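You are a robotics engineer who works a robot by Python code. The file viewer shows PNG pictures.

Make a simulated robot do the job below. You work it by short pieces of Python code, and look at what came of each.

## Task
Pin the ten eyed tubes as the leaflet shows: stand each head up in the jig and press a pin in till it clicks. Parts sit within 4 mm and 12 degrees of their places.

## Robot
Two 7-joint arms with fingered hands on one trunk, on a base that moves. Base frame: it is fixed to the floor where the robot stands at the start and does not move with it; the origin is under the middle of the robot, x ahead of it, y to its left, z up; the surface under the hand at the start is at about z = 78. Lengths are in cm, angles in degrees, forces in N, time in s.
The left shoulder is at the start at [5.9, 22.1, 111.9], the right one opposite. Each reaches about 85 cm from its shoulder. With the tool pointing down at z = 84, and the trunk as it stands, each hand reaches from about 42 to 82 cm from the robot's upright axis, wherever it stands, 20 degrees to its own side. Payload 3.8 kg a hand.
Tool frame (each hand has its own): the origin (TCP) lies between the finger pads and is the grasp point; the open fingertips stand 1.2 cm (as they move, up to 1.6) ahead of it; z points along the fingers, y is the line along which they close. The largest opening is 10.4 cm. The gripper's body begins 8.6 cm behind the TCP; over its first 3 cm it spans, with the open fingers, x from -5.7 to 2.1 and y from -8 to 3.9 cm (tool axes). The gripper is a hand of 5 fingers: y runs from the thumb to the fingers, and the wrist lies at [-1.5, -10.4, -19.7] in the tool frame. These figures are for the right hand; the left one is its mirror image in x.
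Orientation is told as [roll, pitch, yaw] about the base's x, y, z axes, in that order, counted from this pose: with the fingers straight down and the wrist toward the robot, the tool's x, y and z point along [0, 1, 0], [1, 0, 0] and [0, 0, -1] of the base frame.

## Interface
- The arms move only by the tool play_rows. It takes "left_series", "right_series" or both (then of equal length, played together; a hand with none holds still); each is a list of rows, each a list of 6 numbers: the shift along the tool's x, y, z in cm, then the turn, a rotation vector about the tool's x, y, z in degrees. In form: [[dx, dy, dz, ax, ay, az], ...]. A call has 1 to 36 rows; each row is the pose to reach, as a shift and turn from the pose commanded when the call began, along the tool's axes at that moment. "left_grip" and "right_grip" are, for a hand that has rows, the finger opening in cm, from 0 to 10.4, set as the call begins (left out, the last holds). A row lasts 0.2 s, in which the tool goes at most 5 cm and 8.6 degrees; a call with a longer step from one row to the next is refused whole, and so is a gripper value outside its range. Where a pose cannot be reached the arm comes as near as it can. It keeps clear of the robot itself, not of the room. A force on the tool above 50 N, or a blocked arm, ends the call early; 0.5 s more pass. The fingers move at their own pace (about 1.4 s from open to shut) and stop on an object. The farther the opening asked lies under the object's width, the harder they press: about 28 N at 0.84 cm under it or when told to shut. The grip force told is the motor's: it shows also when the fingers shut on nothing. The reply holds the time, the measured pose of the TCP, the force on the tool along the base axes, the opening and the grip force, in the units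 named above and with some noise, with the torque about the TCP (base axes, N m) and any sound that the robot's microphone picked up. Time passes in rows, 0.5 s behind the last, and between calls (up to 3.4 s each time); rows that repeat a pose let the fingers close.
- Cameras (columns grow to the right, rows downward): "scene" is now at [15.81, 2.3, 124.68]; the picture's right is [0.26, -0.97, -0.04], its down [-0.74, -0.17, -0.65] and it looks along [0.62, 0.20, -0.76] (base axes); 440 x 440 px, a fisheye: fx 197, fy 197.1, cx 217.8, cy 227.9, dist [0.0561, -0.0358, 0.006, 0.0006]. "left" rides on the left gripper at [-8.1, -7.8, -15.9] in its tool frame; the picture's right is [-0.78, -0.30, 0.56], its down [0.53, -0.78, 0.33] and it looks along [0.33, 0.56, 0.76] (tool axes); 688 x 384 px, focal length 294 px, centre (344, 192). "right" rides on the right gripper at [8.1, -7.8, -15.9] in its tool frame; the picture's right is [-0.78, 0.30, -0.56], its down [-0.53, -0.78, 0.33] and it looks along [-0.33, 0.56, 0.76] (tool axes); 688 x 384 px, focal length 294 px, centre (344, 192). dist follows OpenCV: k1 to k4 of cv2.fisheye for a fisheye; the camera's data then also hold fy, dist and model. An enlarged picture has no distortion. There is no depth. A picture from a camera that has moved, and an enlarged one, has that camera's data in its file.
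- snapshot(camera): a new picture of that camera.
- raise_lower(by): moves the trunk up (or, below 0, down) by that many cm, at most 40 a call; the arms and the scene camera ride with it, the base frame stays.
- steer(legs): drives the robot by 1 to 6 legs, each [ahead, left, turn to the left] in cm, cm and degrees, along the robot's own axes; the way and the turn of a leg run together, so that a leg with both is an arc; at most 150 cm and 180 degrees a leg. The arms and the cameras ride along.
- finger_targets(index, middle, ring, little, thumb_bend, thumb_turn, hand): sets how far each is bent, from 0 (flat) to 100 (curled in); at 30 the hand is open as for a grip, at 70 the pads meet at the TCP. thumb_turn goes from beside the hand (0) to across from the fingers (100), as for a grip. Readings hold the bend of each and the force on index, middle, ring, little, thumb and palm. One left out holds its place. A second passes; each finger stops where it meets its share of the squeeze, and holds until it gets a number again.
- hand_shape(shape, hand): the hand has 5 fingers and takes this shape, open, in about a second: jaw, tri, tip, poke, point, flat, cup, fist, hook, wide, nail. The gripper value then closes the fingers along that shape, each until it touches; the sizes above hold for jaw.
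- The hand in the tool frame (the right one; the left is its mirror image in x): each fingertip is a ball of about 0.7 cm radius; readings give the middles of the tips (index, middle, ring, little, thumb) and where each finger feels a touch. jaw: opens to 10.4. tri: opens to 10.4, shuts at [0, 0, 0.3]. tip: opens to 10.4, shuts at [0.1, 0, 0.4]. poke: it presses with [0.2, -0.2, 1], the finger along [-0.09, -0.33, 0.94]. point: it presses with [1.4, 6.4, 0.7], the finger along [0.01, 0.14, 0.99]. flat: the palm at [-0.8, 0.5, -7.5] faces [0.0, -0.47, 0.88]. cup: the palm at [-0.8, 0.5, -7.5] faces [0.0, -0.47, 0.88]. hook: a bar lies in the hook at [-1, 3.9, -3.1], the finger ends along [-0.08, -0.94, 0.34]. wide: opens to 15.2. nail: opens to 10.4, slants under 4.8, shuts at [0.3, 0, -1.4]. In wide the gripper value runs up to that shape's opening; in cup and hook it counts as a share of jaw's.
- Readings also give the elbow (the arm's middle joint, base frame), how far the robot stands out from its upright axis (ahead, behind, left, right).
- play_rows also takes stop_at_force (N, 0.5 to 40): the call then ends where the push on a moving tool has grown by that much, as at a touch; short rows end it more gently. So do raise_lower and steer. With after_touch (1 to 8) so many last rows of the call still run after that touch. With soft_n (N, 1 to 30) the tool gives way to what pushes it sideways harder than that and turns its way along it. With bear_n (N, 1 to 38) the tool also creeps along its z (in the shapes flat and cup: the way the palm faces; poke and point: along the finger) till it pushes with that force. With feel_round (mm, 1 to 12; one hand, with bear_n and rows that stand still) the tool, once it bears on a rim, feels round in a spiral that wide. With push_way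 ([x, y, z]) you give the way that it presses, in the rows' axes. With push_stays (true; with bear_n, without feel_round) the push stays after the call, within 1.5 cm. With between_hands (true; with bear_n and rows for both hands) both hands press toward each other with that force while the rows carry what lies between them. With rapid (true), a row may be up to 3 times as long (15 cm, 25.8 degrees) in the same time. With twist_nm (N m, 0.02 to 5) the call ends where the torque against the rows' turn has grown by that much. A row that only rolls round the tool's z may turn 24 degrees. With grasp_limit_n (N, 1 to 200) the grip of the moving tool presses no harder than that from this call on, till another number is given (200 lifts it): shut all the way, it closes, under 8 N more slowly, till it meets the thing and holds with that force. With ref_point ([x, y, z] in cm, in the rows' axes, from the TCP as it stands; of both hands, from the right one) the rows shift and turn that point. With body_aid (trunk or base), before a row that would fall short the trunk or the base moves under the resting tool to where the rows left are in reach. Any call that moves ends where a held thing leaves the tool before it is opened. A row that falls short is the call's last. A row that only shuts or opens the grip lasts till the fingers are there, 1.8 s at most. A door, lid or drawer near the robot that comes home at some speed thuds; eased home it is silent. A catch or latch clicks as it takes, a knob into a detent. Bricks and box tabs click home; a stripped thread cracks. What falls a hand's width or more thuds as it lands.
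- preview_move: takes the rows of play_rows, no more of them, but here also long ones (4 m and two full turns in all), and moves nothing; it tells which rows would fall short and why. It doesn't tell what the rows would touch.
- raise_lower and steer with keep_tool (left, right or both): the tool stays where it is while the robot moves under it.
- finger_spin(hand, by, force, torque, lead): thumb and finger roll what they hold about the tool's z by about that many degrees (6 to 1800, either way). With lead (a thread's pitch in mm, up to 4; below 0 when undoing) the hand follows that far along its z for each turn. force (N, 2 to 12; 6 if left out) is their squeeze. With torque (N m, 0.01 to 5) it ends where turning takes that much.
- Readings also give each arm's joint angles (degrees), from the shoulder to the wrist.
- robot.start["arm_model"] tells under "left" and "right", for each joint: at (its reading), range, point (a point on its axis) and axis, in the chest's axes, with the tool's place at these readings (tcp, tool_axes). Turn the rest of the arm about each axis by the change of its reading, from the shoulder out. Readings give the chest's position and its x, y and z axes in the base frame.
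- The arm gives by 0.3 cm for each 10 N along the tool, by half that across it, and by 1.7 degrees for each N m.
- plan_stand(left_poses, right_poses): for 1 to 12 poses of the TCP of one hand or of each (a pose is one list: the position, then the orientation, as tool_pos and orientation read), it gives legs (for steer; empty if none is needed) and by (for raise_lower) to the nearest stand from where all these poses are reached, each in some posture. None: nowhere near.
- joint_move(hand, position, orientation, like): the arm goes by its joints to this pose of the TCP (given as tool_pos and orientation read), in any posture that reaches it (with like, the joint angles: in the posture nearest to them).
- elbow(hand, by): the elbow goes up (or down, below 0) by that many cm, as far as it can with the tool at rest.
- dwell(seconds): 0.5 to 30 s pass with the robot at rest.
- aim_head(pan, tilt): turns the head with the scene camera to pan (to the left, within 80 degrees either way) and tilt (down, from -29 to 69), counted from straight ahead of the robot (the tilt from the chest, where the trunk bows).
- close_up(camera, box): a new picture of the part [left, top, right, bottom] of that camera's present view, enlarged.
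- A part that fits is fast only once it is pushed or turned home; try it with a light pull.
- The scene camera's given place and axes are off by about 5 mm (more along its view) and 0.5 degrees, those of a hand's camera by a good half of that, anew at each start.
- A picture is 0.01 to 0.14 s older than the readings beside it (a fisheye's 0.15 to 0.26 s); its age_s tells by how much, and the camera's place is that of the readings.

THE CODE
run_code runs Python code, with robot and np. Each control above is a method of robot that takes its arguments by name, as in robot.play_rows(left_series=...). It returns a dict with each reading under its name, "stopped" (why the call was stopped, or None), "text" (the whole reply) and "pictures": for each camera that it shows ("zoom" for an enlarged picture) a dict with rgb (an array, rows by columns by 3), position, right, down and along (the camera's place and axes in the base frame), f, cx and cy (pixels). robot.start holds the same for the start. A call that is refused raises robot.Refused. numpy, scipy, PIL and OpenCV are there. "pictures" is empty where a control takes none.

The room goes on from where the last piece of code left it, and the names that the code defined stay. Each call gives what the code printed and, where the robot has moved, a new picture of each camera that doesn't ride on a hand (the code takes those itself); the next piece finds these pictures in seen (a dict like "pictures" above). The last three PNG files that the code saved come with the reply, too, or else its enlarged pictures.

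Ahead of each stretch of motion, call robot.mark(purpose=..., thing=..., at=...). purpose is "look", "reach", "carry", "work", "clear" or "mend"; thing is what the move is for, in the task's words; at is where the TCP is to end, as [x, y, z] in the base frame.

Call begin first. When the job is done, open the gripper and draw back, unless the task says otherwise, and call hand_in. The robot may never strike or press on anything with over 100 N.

Request:
begin()

```text
The code runs in /workdir/runs/start0.
time: 0.0
left_tool_pos: [43.77, 40.6, 111.54]
left_orientation: [0.0, 0.0, -0.1]
left_ft_force: [0.0, 0.7, 0.3]
left_moment: [0.0, 0.0, 0.03]
left_gripper_width: 10.4
left_grip_force: 0.0
left_shape: jaw
left_bend: [30.0, 30.0, 30.0, 30.0, 30.0, 97.0]
left_finger forces: [0.0, 0.0, 0.1, 0.1, 0.1, 0.1]
left_fingertips: [[-0.59, 5.79, 0.29], [1.12, 5.9, 0.41], [2.81, 6.05, -0.05], [4.32, 5.71, -1.93], [-0.01, -5.92, 0.2]]
left_joint angles: [37.3, 79.5, 13.8, 113.7, 82.1, -97.8, 21.0]
left_elbow: [10.71, 50.97, 109.13]
right_tool_pos: [58.83, 3.99, 109.83]
right_orientation: [-0.1, 0.0, 0.1]
right_ft_force: [-0.7, 0.1, -0.1]
right_moment: [0.01, -0.02, 0.0]
right_gripper_width: 10.37
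right_grip_force: 0.0
right_shape: jaw
right_bend: [30.0, 30.0, 30.0, 30.0, 30.0, 97.0]
right_finger forces: [0.0, 0.0, 0.1, 0.0, 0.0, 0.0]
right_fingertips: [[0.59, 5.81, 0.27], [-1.05, 5.93, 0.39], [-2.77, 5.92, 0.0], [-4.23, 5.66, -1.86], [0.1, -5.91, 0.19]]
right_joint angles: [109.5, 11.2, -72.5, 77.6, -118.8, 94.6, -119.0]
right_elbow: [34.73, -25.03, 117.52]
trunk travel left (down, up): [-20.0, 25.6]
robot x, y, heading: [0.21, -0.08, -0.0]
stands out: [66.4, 31.6, 57.8, 32.3]
chest position: [1.99, -0.05, 112.59]
chest axes: [[0.9851, 0.0, -0.1722], [0.0, 1.0, -0.0001], [0.1722, 0.0001, 0.9851]]
head pan, tilt: [15.0, 39.5]
at 0 s; pictures: scene
```

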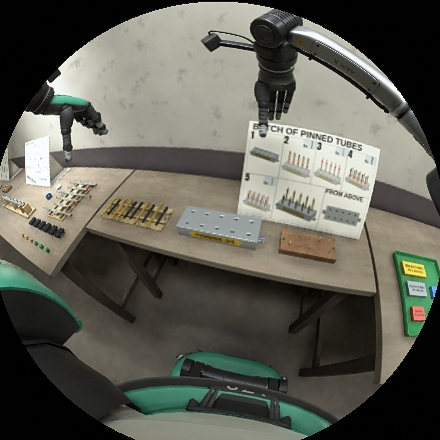

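```python
from PIL import Image
import os
print(robot.start.keys())
print(robot.start['arm_model'])
def save(p,name):
    Image.fromarray(np.asarray(p['rgb']).astype(np.uint8)).save(name)
def cu(cam,box,name):
    r=robot.close_up(camera=cam,box=box)
    p=r['pictures']['zoom']
    save(p,name)
    return p
p1=cu('scene',[235,115,375,245],'a.png')
print({k:v for k,v in p1.items() if k!='rgb'}, p1['rgb'].shape)
p2=cu('scene',[90,170,270,270],'b.png')
p3=cu('scene',[0,130,120,270],'c.png')
```

```text
dict_keys(['stopped', 'text', 'time', 'left_tool_pos', 'left_orientation', 'left_ft_force', 'left_moment', 'left_gripper_width', 'left_grip_force', 'left_shape', 'left_bend', 'left_finger forces', 'left_fingertips', 'left_joint angles', 'left_elbow', 'right_tool_pos', 'right_orientation', 'right_ft_force', 'right_moment', 'right_gripper_width', 'right_grip_force', 'right_shape', 'right_bend', 'right_finger forces', 'right_fingertips', 'right_joint angles', 'right_elbow', 'trunk travel left (down, up)', 'robot x, y, heading', 'stands out', 'chest position', 'chest axes', 'head pan, tilt', 'pictures', 'arm_model'])
{'left': {'at': [37.27, 79.52, 13.82, 113.67, 82.08, -97.78, 21.0], 'range': [[-66.0, 170.0], [-23.0, 147.0], [-147.0, 147.0], [2.0, 144.0], [-164.0, 164.0], [-115.0, 115.0], [-172.0, 172.0]], 'point': [[3.97, 15.19, 0.02], [3.97, 22.1, 0.02], [4.93, 30.71, -1.24], [9.05, 50.94, -1.91], [15.69, 49.93, 6.68], [27.58, 42.01, 23.81], [31.6, 42.01, 20.05]], 'axis': [[0.0, -1.0, -0.0001], [0.7956, -0.0001, 0.6058], [-0.1102, -0.9833, 0.1447], [0.7684, -0.1766, -0.6151], [-0.5331, 0.3551, -0.768], [-0.2448, -0.9336, -0.2617], [-0.7303, 0.0, 0.6831]], 'slides': [False, False, False, False, False, False, False], 'tcp': [41.26, 40.51, 6.18], 'tool_axes': [[0.0, 1.0, 0.0001],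 [0.9851, 0.0, 0.1721], [0.1721, 0.0001, -0.9851]]}, 'right': {'at': [109.49, 11.24, -72.5, 77.61, -118.78, 94.6, -118.99], 'range': [[-66.0, 170.0], [-23.0, 147.0], [-147.0, 147.0], [2.0, 144.0], [-164.0, 164.0], [-115.0, 115.0], [-172.0, 172.0]], 'point': [[3.97, -15.22, 0.02], [3.97, -22.12, 0.02], [12.07, -23.83, 2.89], [31.19, -25.05, 10.6], [36.66, -17.06, 15.61], [42.71, 2.39, 24.71], [46.73, 2.39, 20.95]], 'axis': [[0.0, -1.0, -0.0001], [0.3339, 0.0001, -0.9426], [0.9245, -0.1949, 0.3275], [-0.3737, -0.295, 0.8794], [0.2714, 0.8718, 0.4078], [-0.5975, 0.4848, -0.6387], [0.7303, 0.0001, -0.6831]], 'slides': [False, False, False, False, False, False, False], 'tcp': [56.4, 3.89, 7.07], 'tool_axes': [[0.0001, 1.0, 0.0002], [0.9851, -0.0001, 0.1722], [0.1722, 0.0002, -0.9851]]}}
{'position': array([ 15.81,   2.3 , 124.68]), 'right': array([ 0.2553, -0.9658, -0.0445]), 'down': array([-0.7384, -0.1651, -0.6539]), 'along': array([ 0.6242,  0.1998, -0.7553]), 'f': 413.1, 'cx': -36.5, 'cy': 368.5, 'age_s': 0.214} (440, 440, 3)
at 0 s; pictures: a.png, b.png, c.png
```

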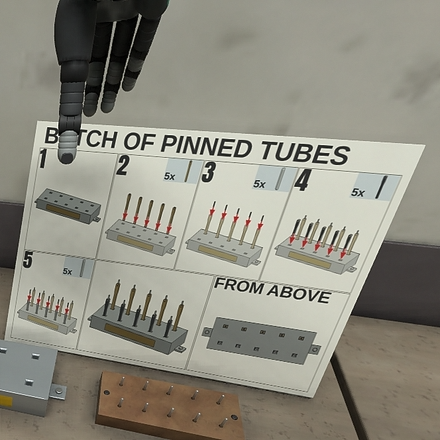

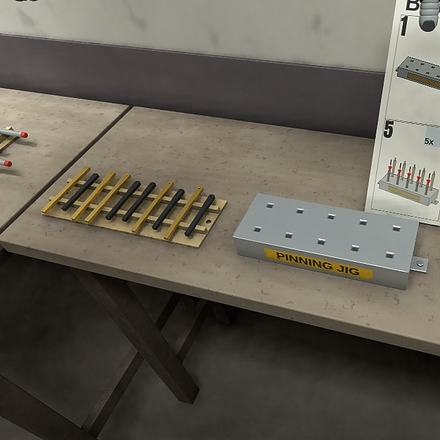

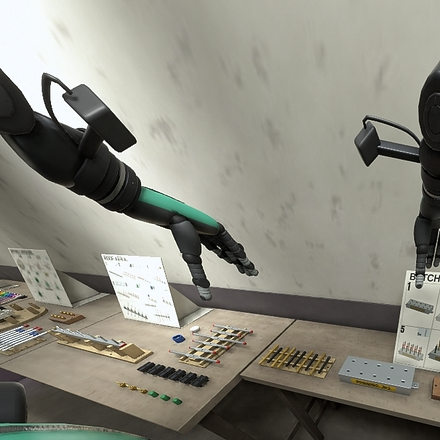

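```python
def big(p,name,s=2):
    im=Image.fromarray(np.asarray(p['rgb']).astype(np.uint8))
    im=im.resize((im.width*s,im.height*s),Image.LANCZOS)
    im.save(name)
def cu(cam,box,name=None,s=2):
    r=robot.close_up(camera=cam,box=box)
    p=r['pictures']['zoom']
    if name: big(p,name,s)
    return p
p1=cu('scene',[272,130,322,180],'a.png')
p2=cu('scene',[315,140,370,195],'b.png')
p3=cu('scene',[240,170,325,235],'c.png')
```

```text
at 0 s; pictures: a.png, b.png, c.png
```

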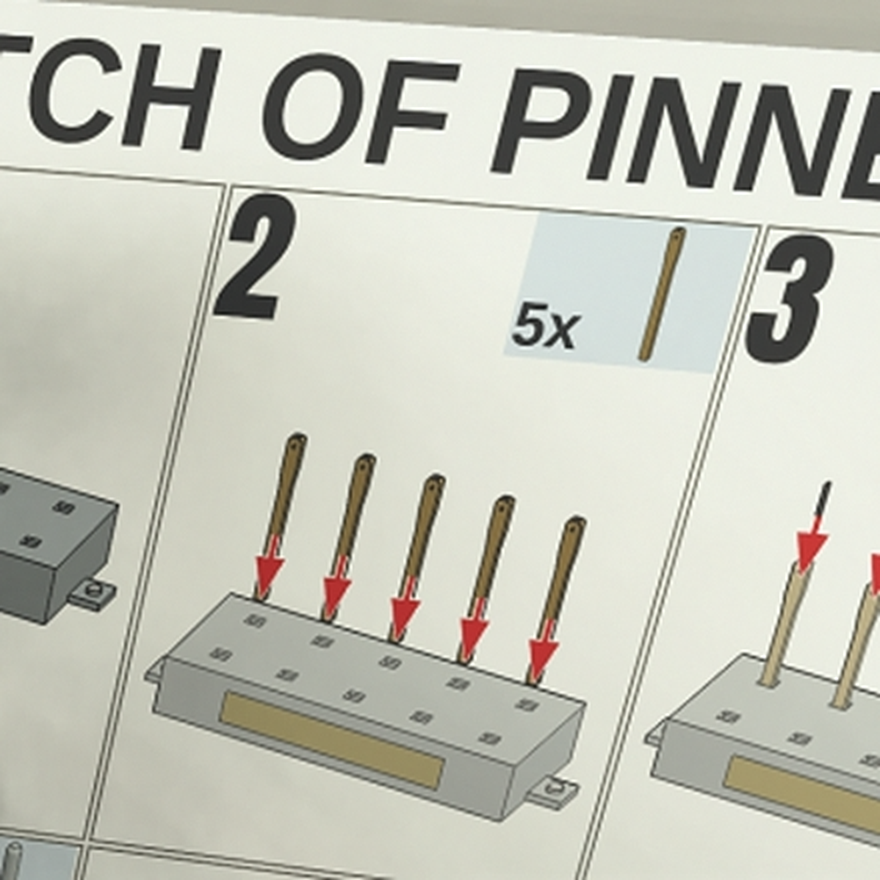

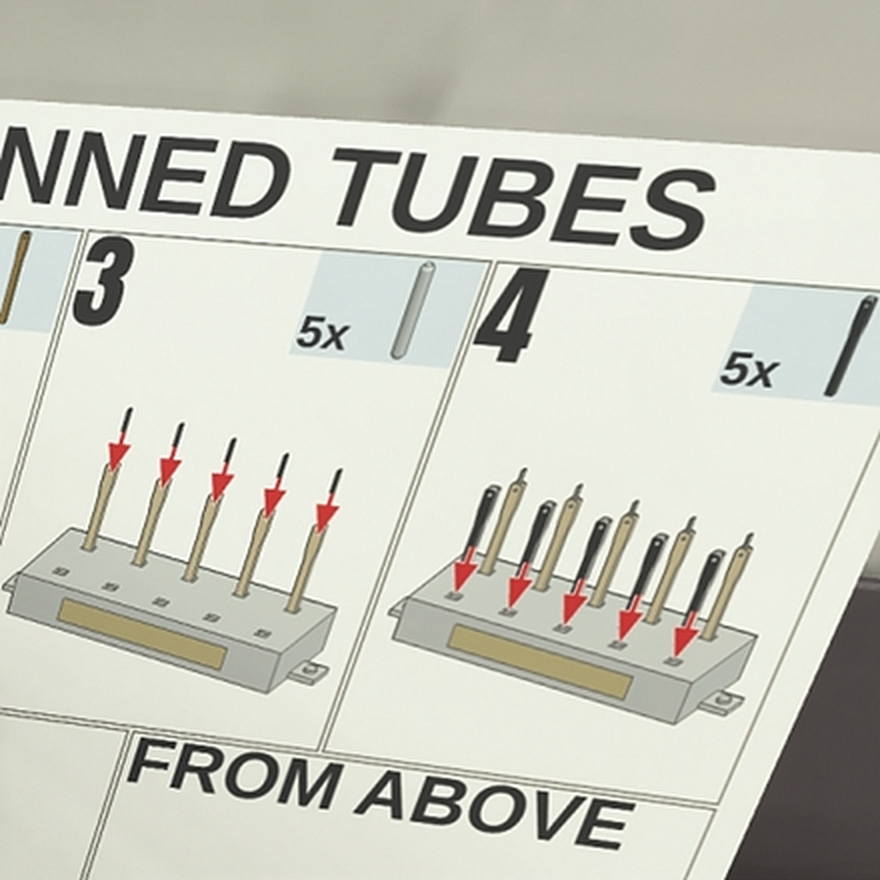

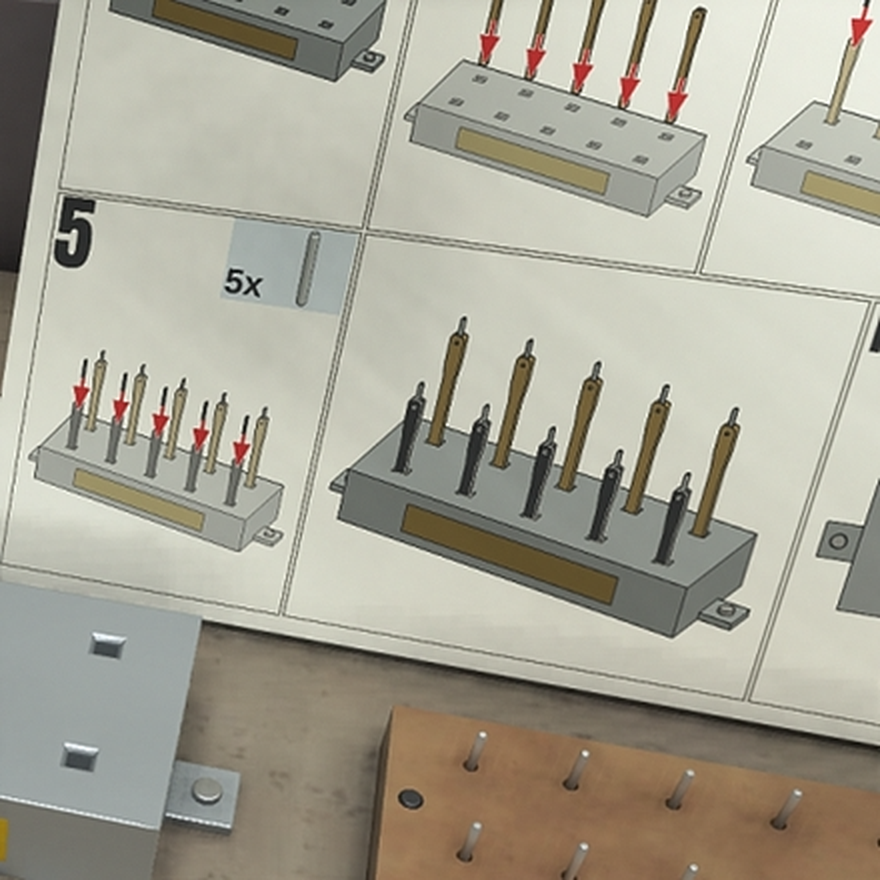

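```python
p1=cu('scene',[272,182,322,228],'a.png')
p2=cu('scene',[318,188,366,236],'b.png')
p3=cu('scene',[95,170,180,255],'c.png')
```

```text
at 0 s; pictures: a.png, b.png, c.png
```

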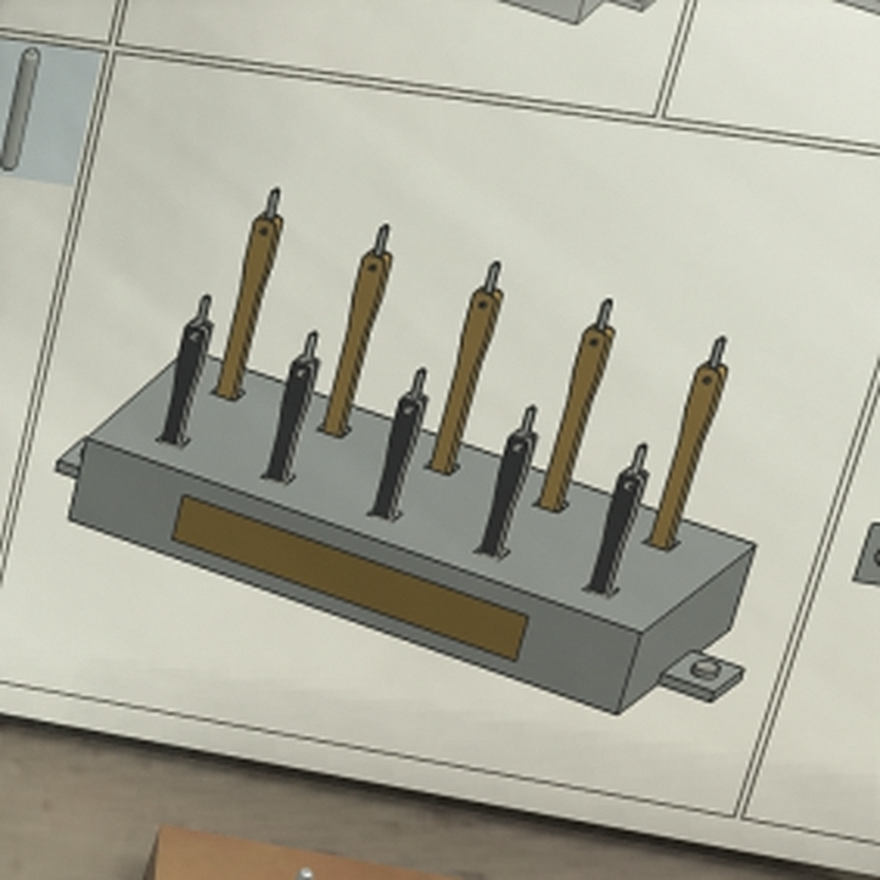

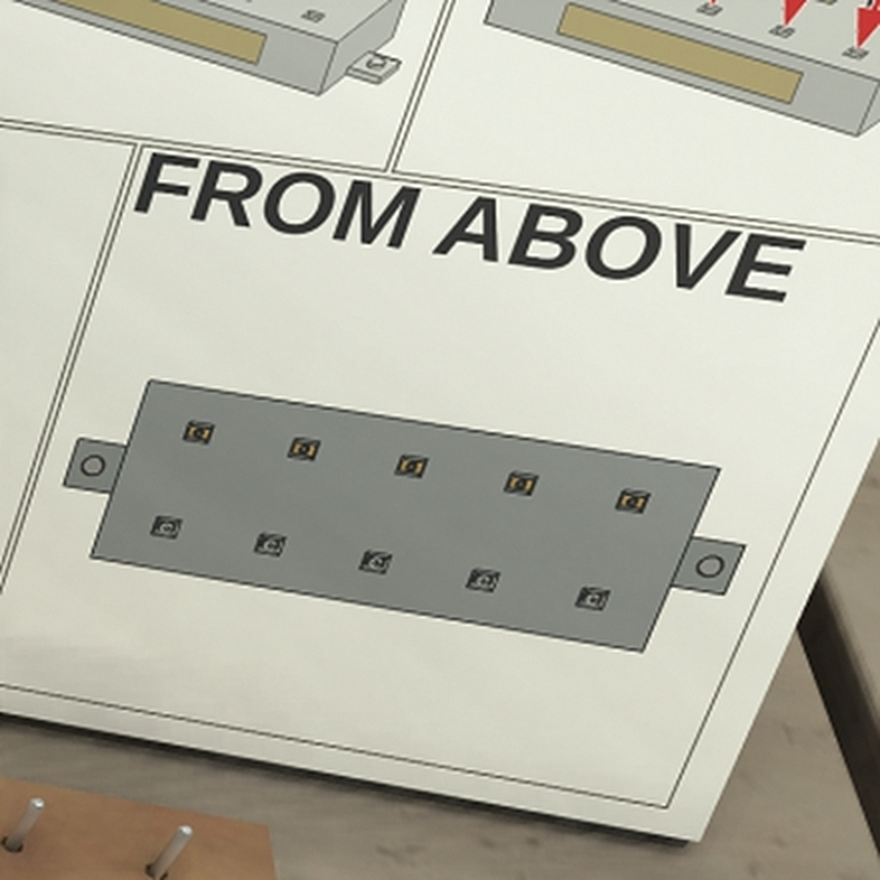

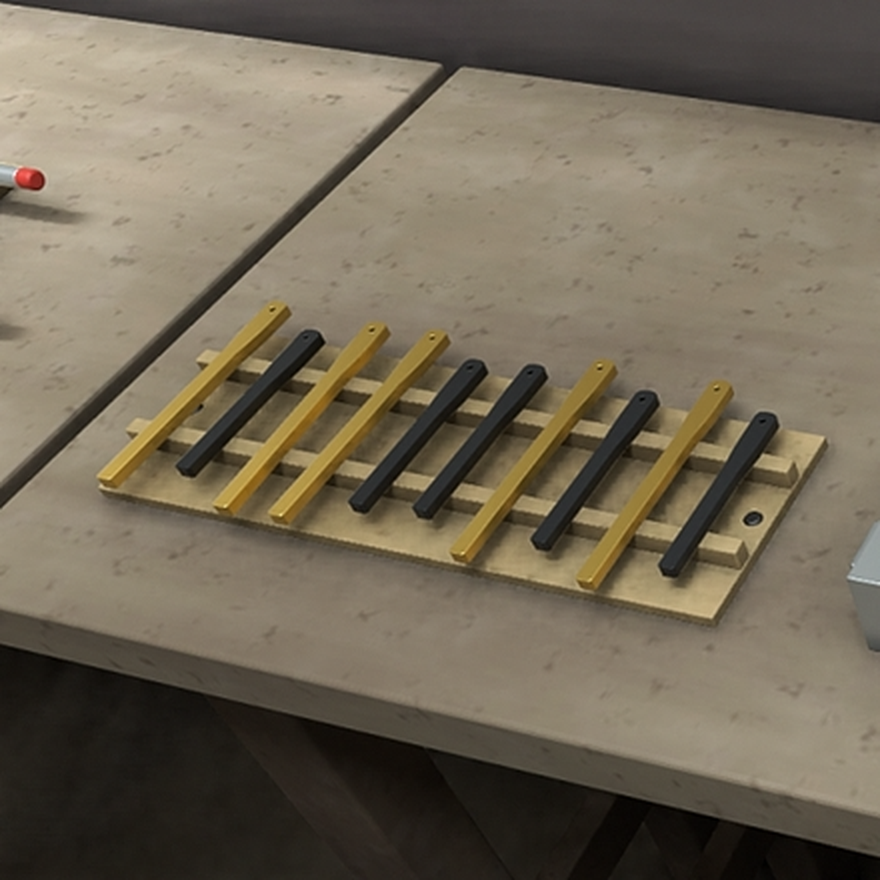

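```python
p1=cu('scene',[98,186,142,230],'a.png')
p2=cu('scene',[132,192,176,236],'b.png')
p3=cu('scene',[274,214,342,274],'c.png')
```

```text
at 0 s; pictures: a.png, b.png, c.png
```

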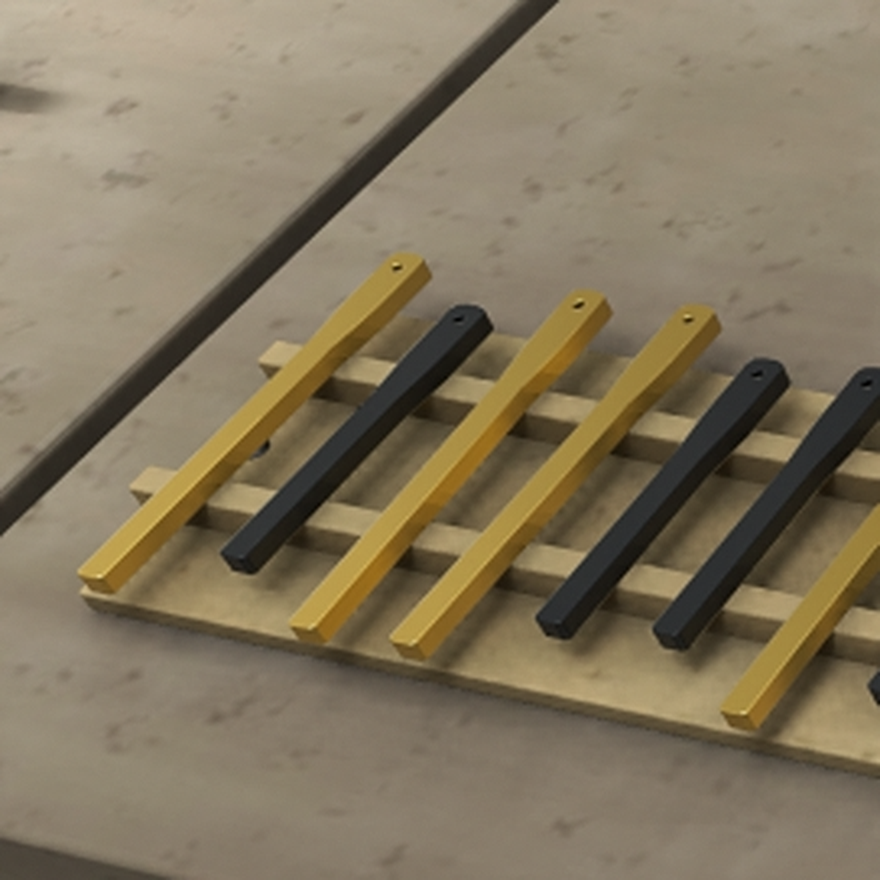

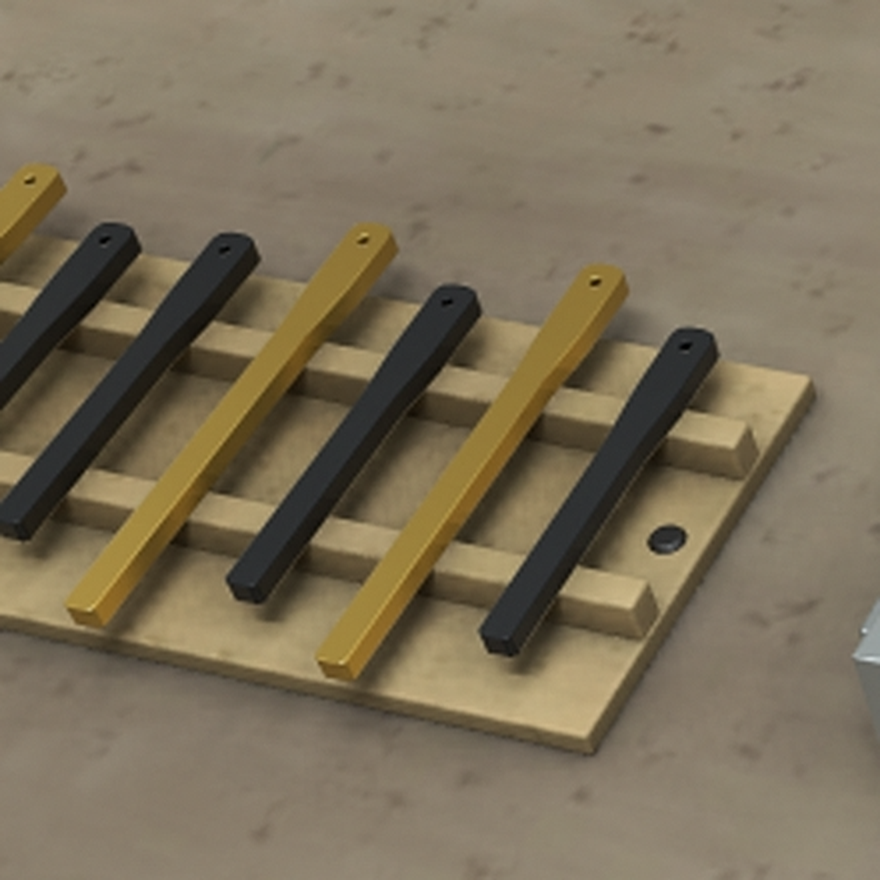

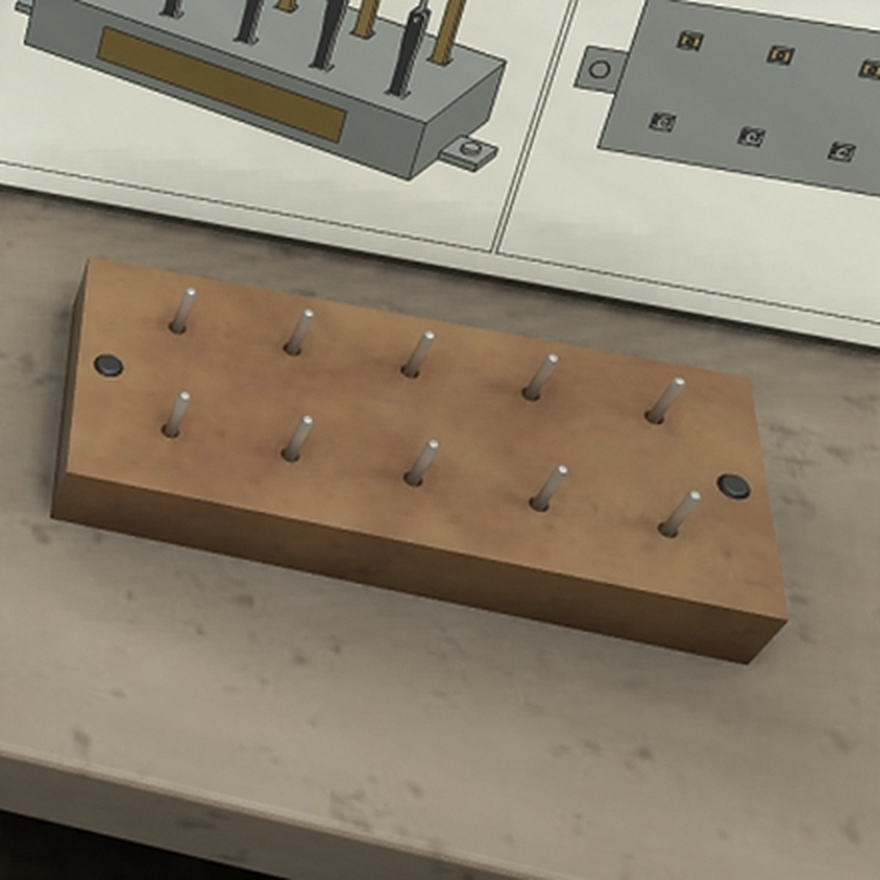

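```python
p1=cu('scene',[174,182,270,278],'a.png')
for c,n in (('left','b.png'),('right','c.png')):
    r=robot.snapshot(camera=c)
    p=r['pictures'][c]
    big(p,n,2)
    print({k:v for k,v in p.items() if k!='rgb'})
```

```text
{'position': array([ 35.86,  32.4 , 127.56]), 'right': array([-0.2964, -0.7753, -0.5577]), 'down': array([-0.7772,  0.5352, -0.331 ]), 'along': array([ 0.5551,  0.3354, -0.7612]), 'f': 294.4, 'cx': 344.0, 'cy': 192.0, 'age_s': 0.049}
{'position': array([ 50.89,  11.99, 125.87]), 'right': array([ 0.2935, -0.7777,  0.5559]), 'down': array([-0.7778, -0.5323, -0.3341]), 'along': array([ 0.5559, -0.3343, -0.7611]), 'f': 294.4, 'cx': 344.0, 'cy': 192.0, 'age_s': 0.021}
at 0 s; pictures: a.png, b.png, c.png
```

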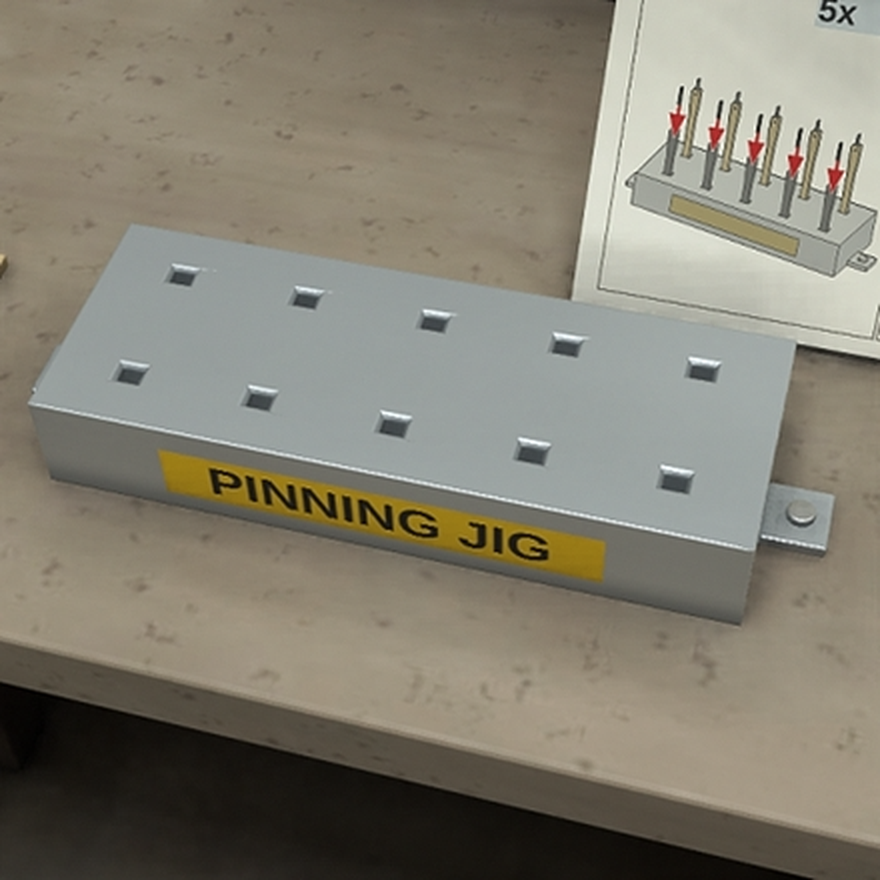

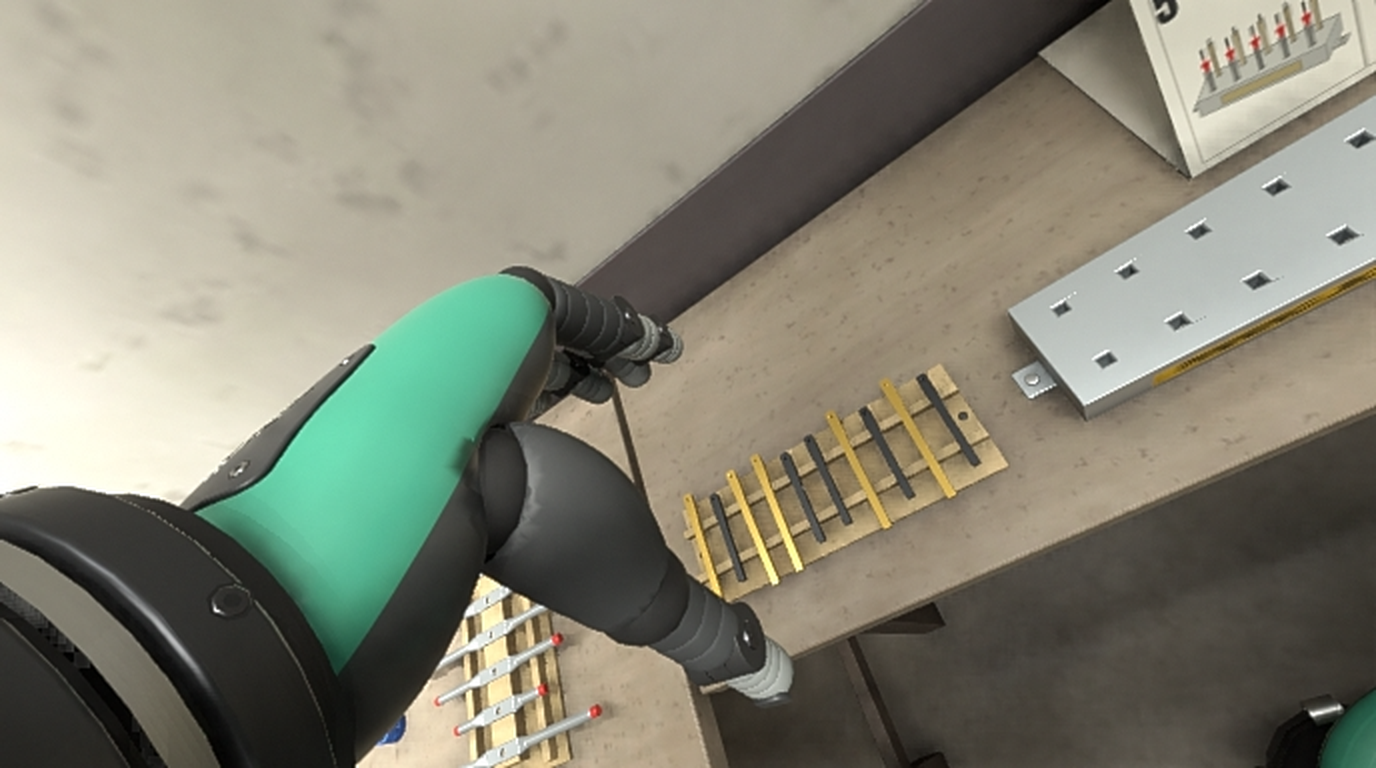

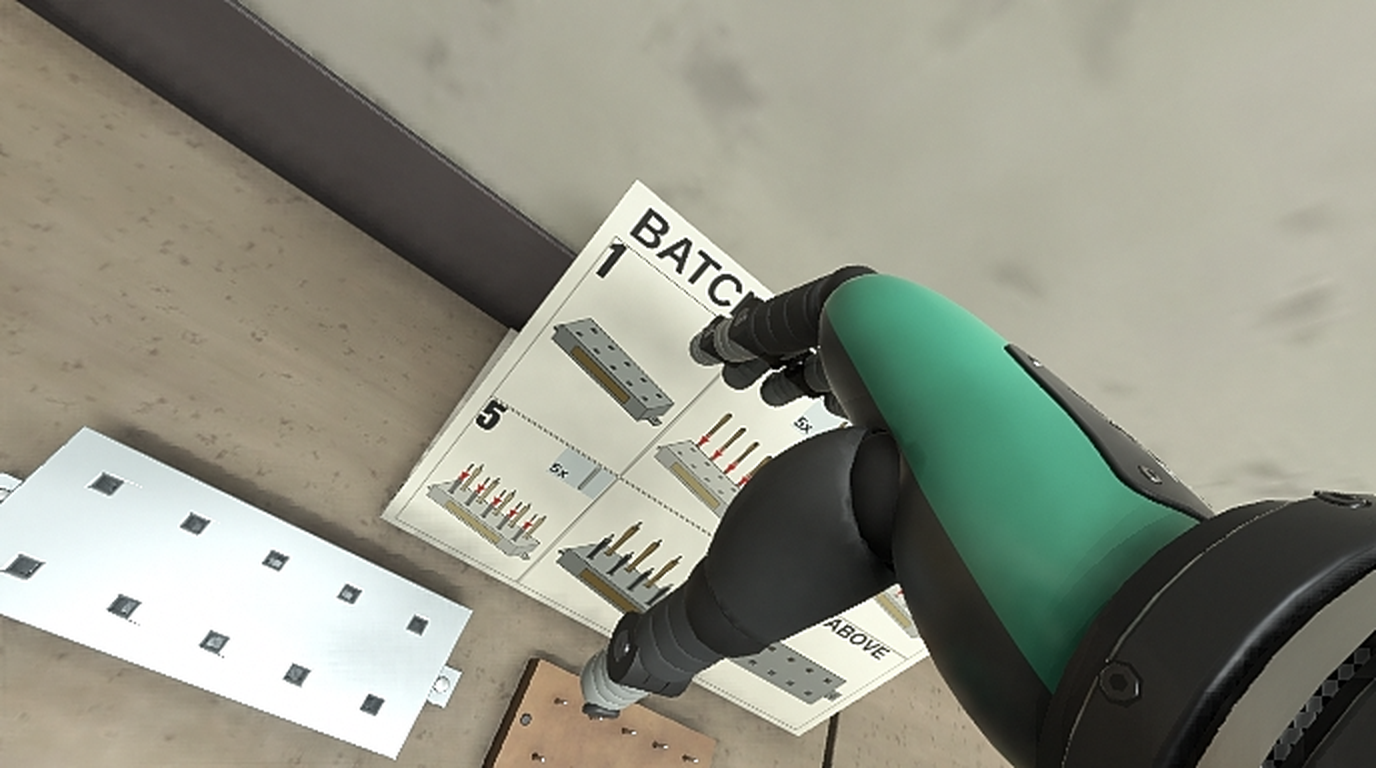

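```python
import cv2
from scipy.spatial.transform import Rotation as Rot
np.set_printoptions(precision=2,suppress=True,linewidth=160)
def ray(p,u,v):
    d=np.array(p['along'])+np.array(p['right'])*(u-p['cx'])/p['f']+np.array(p['down'])*(v-p['cy'])/p['f']
    return np.array(p['position'],float), d/np.linalg.norm(d)
def proj(p,X):
    d=np.asarray(X,float)-np.array(p['position'])
    z=d@np.array(p['along'])
    return np.stack([p['cx']+p['f']*(d@np.array(p['right']))/z, p['cy']+p['f']*(d@np.array(p['down']))/z],-1)
def onz(p,u,v,z):
    o,d=ray(p,u,v); return o+d*(z-o[2])/d[2]
def tri(rays):
    A=np.zeros((3,3));b=np.zeros(3)
    for o,d in rays:
        M=np.eye(3)-np.outer(d,d);A+=M;b+=M@o
    X=np.linalg.solve(A,b)
    return X,[round(float(np.linalg.norm((np.eye(3)-np.outer(d,d))@(X-o))),3) for o,d in rays]
JS=cu('scene',[174,182,270,278],'a.png')
JL=cu('left',[500,40,688,228],'b.png')
JR=cu('right',[0,160,240,384],'c.png')
for p in (JS,JL,JR): print(p['rgb'].shape,{k:v for k,v in p.items() if k!='rgb'})
```

```text
(440, 440, 3) {'position': array([ 15.81,   2.3 , 124.68]), 'right': array([ 0.26, -0.97, -0.04]), 'down': array([-0.74, -0.17, -0.65]), 'along': array([ 0.62,  0.2 , -0.76]), 'f': 870.0, 'cx': 200.2, 'cy': 210.0, 'age_s': 0.214}
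(384, 688, 3) {'position': array([ 35.86,  32.4 , 127.56]), 'right': array([-0.3 , -0.78, -0.56]), 'down': array([-0.78,  0.54, -0.33]), 'along': array([ 0.56,  0.34, -0.76]), 'f': 601.3, 'cx': -14.6, 'cy': 310.5, 'age_s': 0.049}
(384, 688, 3) {'position': array([ 50.89,  11.99, 125.87]), 'right': array([ 0.29, -0.78,  0.56]), 'down': array([-0.78, -0.53, -0.33]), 'along': array([ 0.56, -0.33, -0.76]), 'f': 504.7, 'cx': 589.7, 'cy': 54.9, 'age_s': 0.021}
at 0 s; pictures: a.png, b.png, c.png
```

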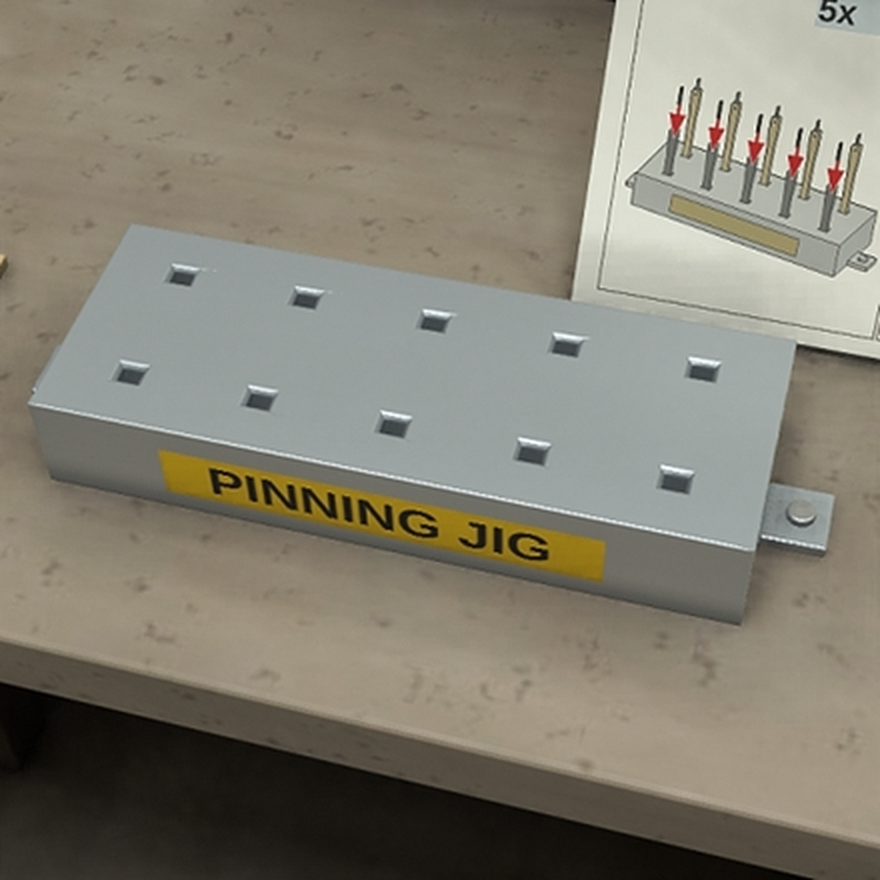

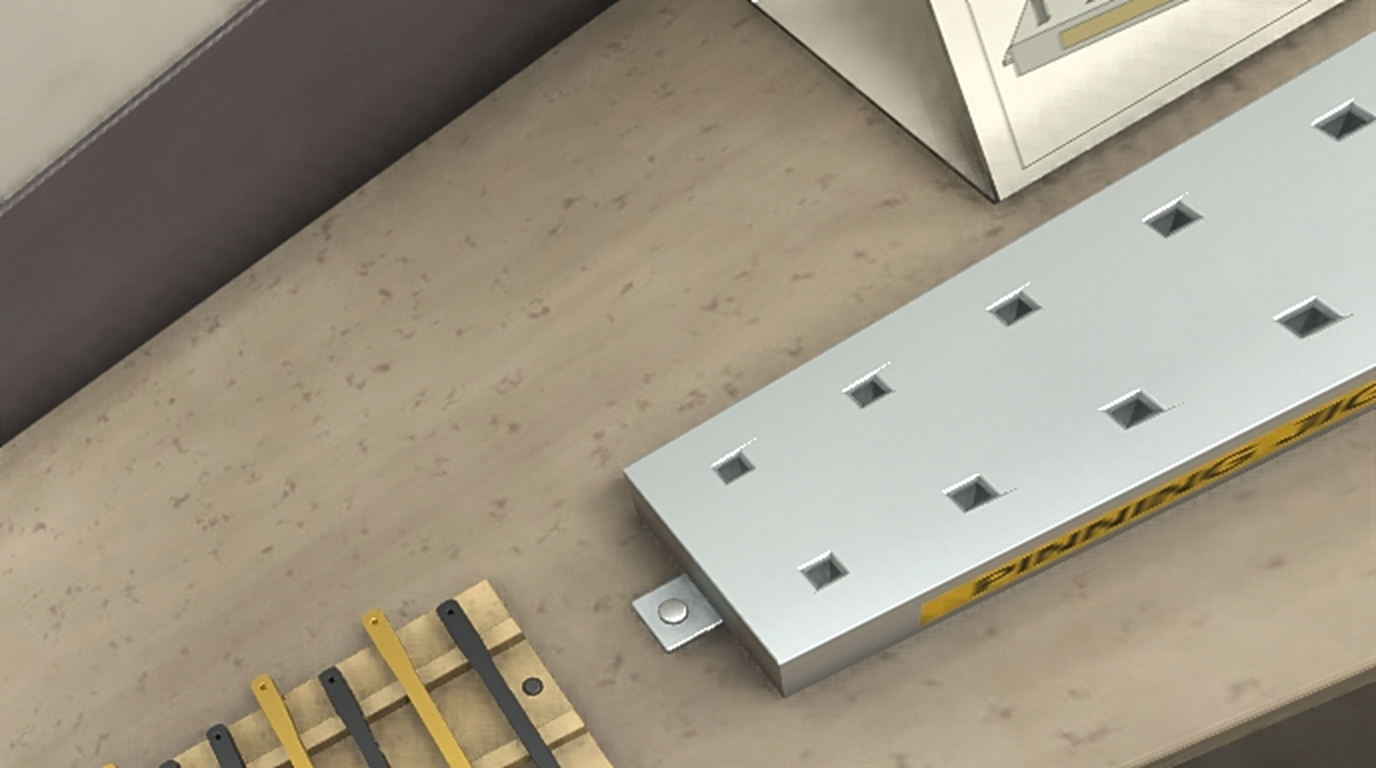

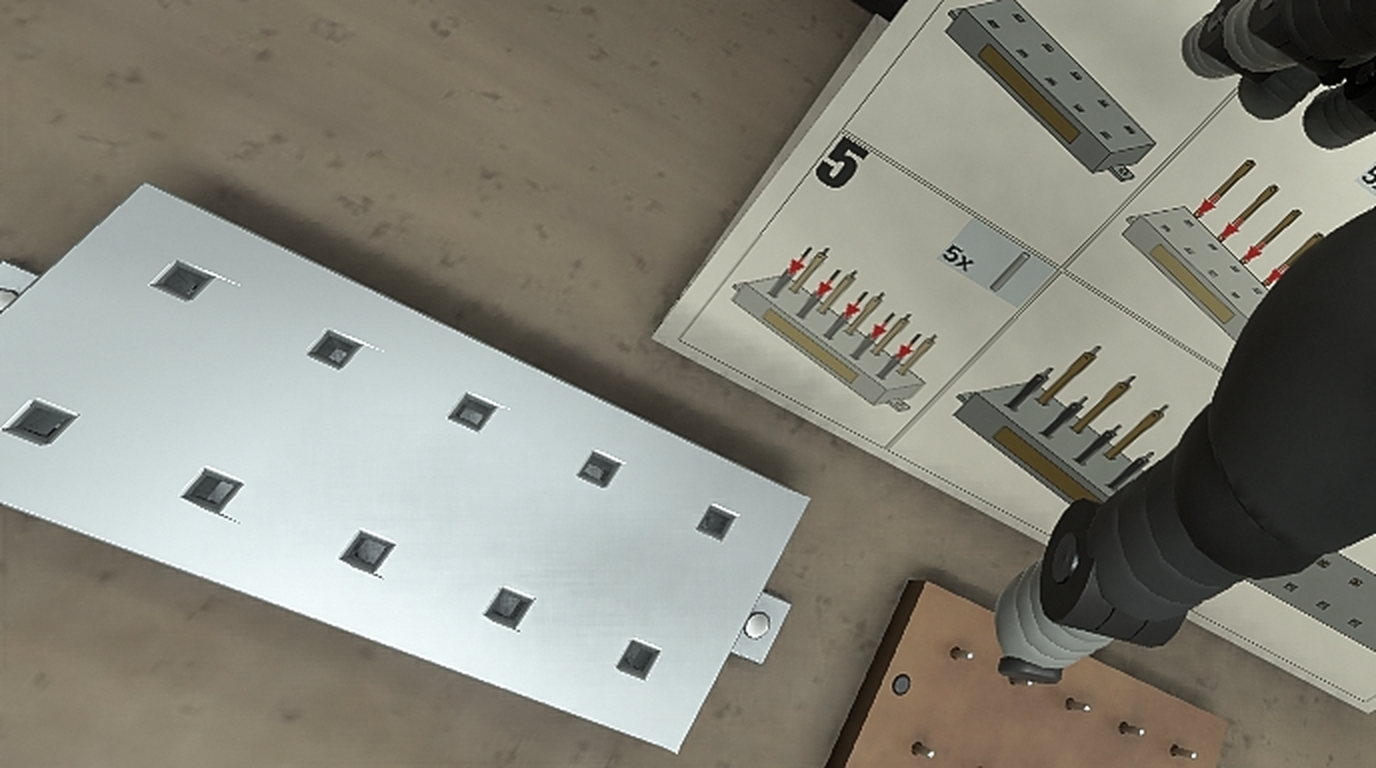

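```python
S={'B0':(182,275),'B1':(307,297),'B2':(435,320),'B3':(567,344),'B4':(703,369),'F0':(131,372),'F1':(260,397),'F2':(394,423),'F3':(533,450),'F4':(676,478),'cBL':(132,224),'cBR':(796,340),'cFL':(29,404),'cFR':(753,550)}
L={'B0':(733,466),'B1':(868,390),'B2':(1014,307),'B3':(1172,217),'B4':(1344,120),'F0':(824,570),'F1':(972,493),'F2':(1134,408),'F3':(1310,317),'cBL':(624,472),'cFL':(781,664)}
R={'B0':(183,280),'B1':(335,349),'B2':(473,412),'B3':(599,469),'B4':(716,522),'F0':(41,422),'F1':(212,490),'F2':(367,552),'F3':(509,608),'F4':(638,659),'cBL':(146,183),'cBR':(810,498),'cFR':(678,752)}
for k in S:
    rs=[ray(p,d[k][0]/2,d[k][1]/2) for p,d in ((JS,S),(JL,L),(JR,R)) if k in d]
    X,e=tri(rs)
    s=''
    if k in L and k in R:
        X2,e2=tri(rs[1:]); s=f'  LR {X2} {e2}'
    print(k,X,e,s)
print(onz(JS,741/2,624/2,78),onz(JS,51/2,478/2,78))
print(tri([ray(JS,51/2,478/2),ray(JL,785/2,697/2)]))
```

```text
B0 [55.37 22.82 82.53] [0.229, 0.178, 0.213]   LR [55.27 22.92 82.76] [0.143, 0.143]
B1 [55.3  18.25 82.47] [0.238, 0.197, 0.227]   LR [55.19 18.38 82.69] [0.162, 0.162]
B2 [55.21 13.68 82.44] [0.226, 0.216, 0.24]   LR [55.1  13.84 82.72] [0.18, 0.18]
B3 [55.13  9.13 82.41] [0.216, 0.226, 0.25]   LR [55.    9.35 82.81] [0.182, 0.182]
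B4 [55.03  4.57 82.36] [0.188, 0.237, 0.244]   LR [54.91  4.83 82.81] [0.188, 0.188]
F0 [50.63 22.91 82.56] [0.216, 0.176, 0.202]   LR [50.55 23.01 82.75] [0.144, 0.144]
F1 [50.53 18.37 82.53] [0.204, 0.189, 0.208]   LR [50.46 18.48 82.73] [0.159, 0.159]
F2 [50.43 13.8  82.53] [0.192, 0.203, 0.219]   LR [50.36 13.95 82.81] [0.169, 0.169]
F3 [50.33  9.24 82.48] [0.187, 0.207, 0.219]   LR [50.26  9.42 82.77] [0.172, 0.172]
F4 [50.06  4.65 82.65] [0.141, 0.141] 
cBL [57.46 25.52 82.44] [0.274, 0.183, 0.19]   LR [57.37 25.64 82.46] [0.121, 0.121]
cBR [56.86  1.74 82.46] [0.147, 0.147] 
cFL [48.86 25.73 82.18] [0.067, 0.067] 
cFR [47.97  1.96 82.5 ] [0.088, 0.088] 
[48.44  1.82 78.  ] [49.13 25.89 78.  ]
(array([48.87, 25.76, 78.3 ]), [0.047, 0.047])
at 0 s; pictures: none, as the robot has not moved
```

```python
TS=cu('scene',[96,180,178,246],'a.png',3)
TL=cu('left',[330,175,520,310],'b.png')
PR=cu('right',[230,310,370,384],'c.png')
```

```text
at 0 s; pictures: a.png, b.png, c.png
```

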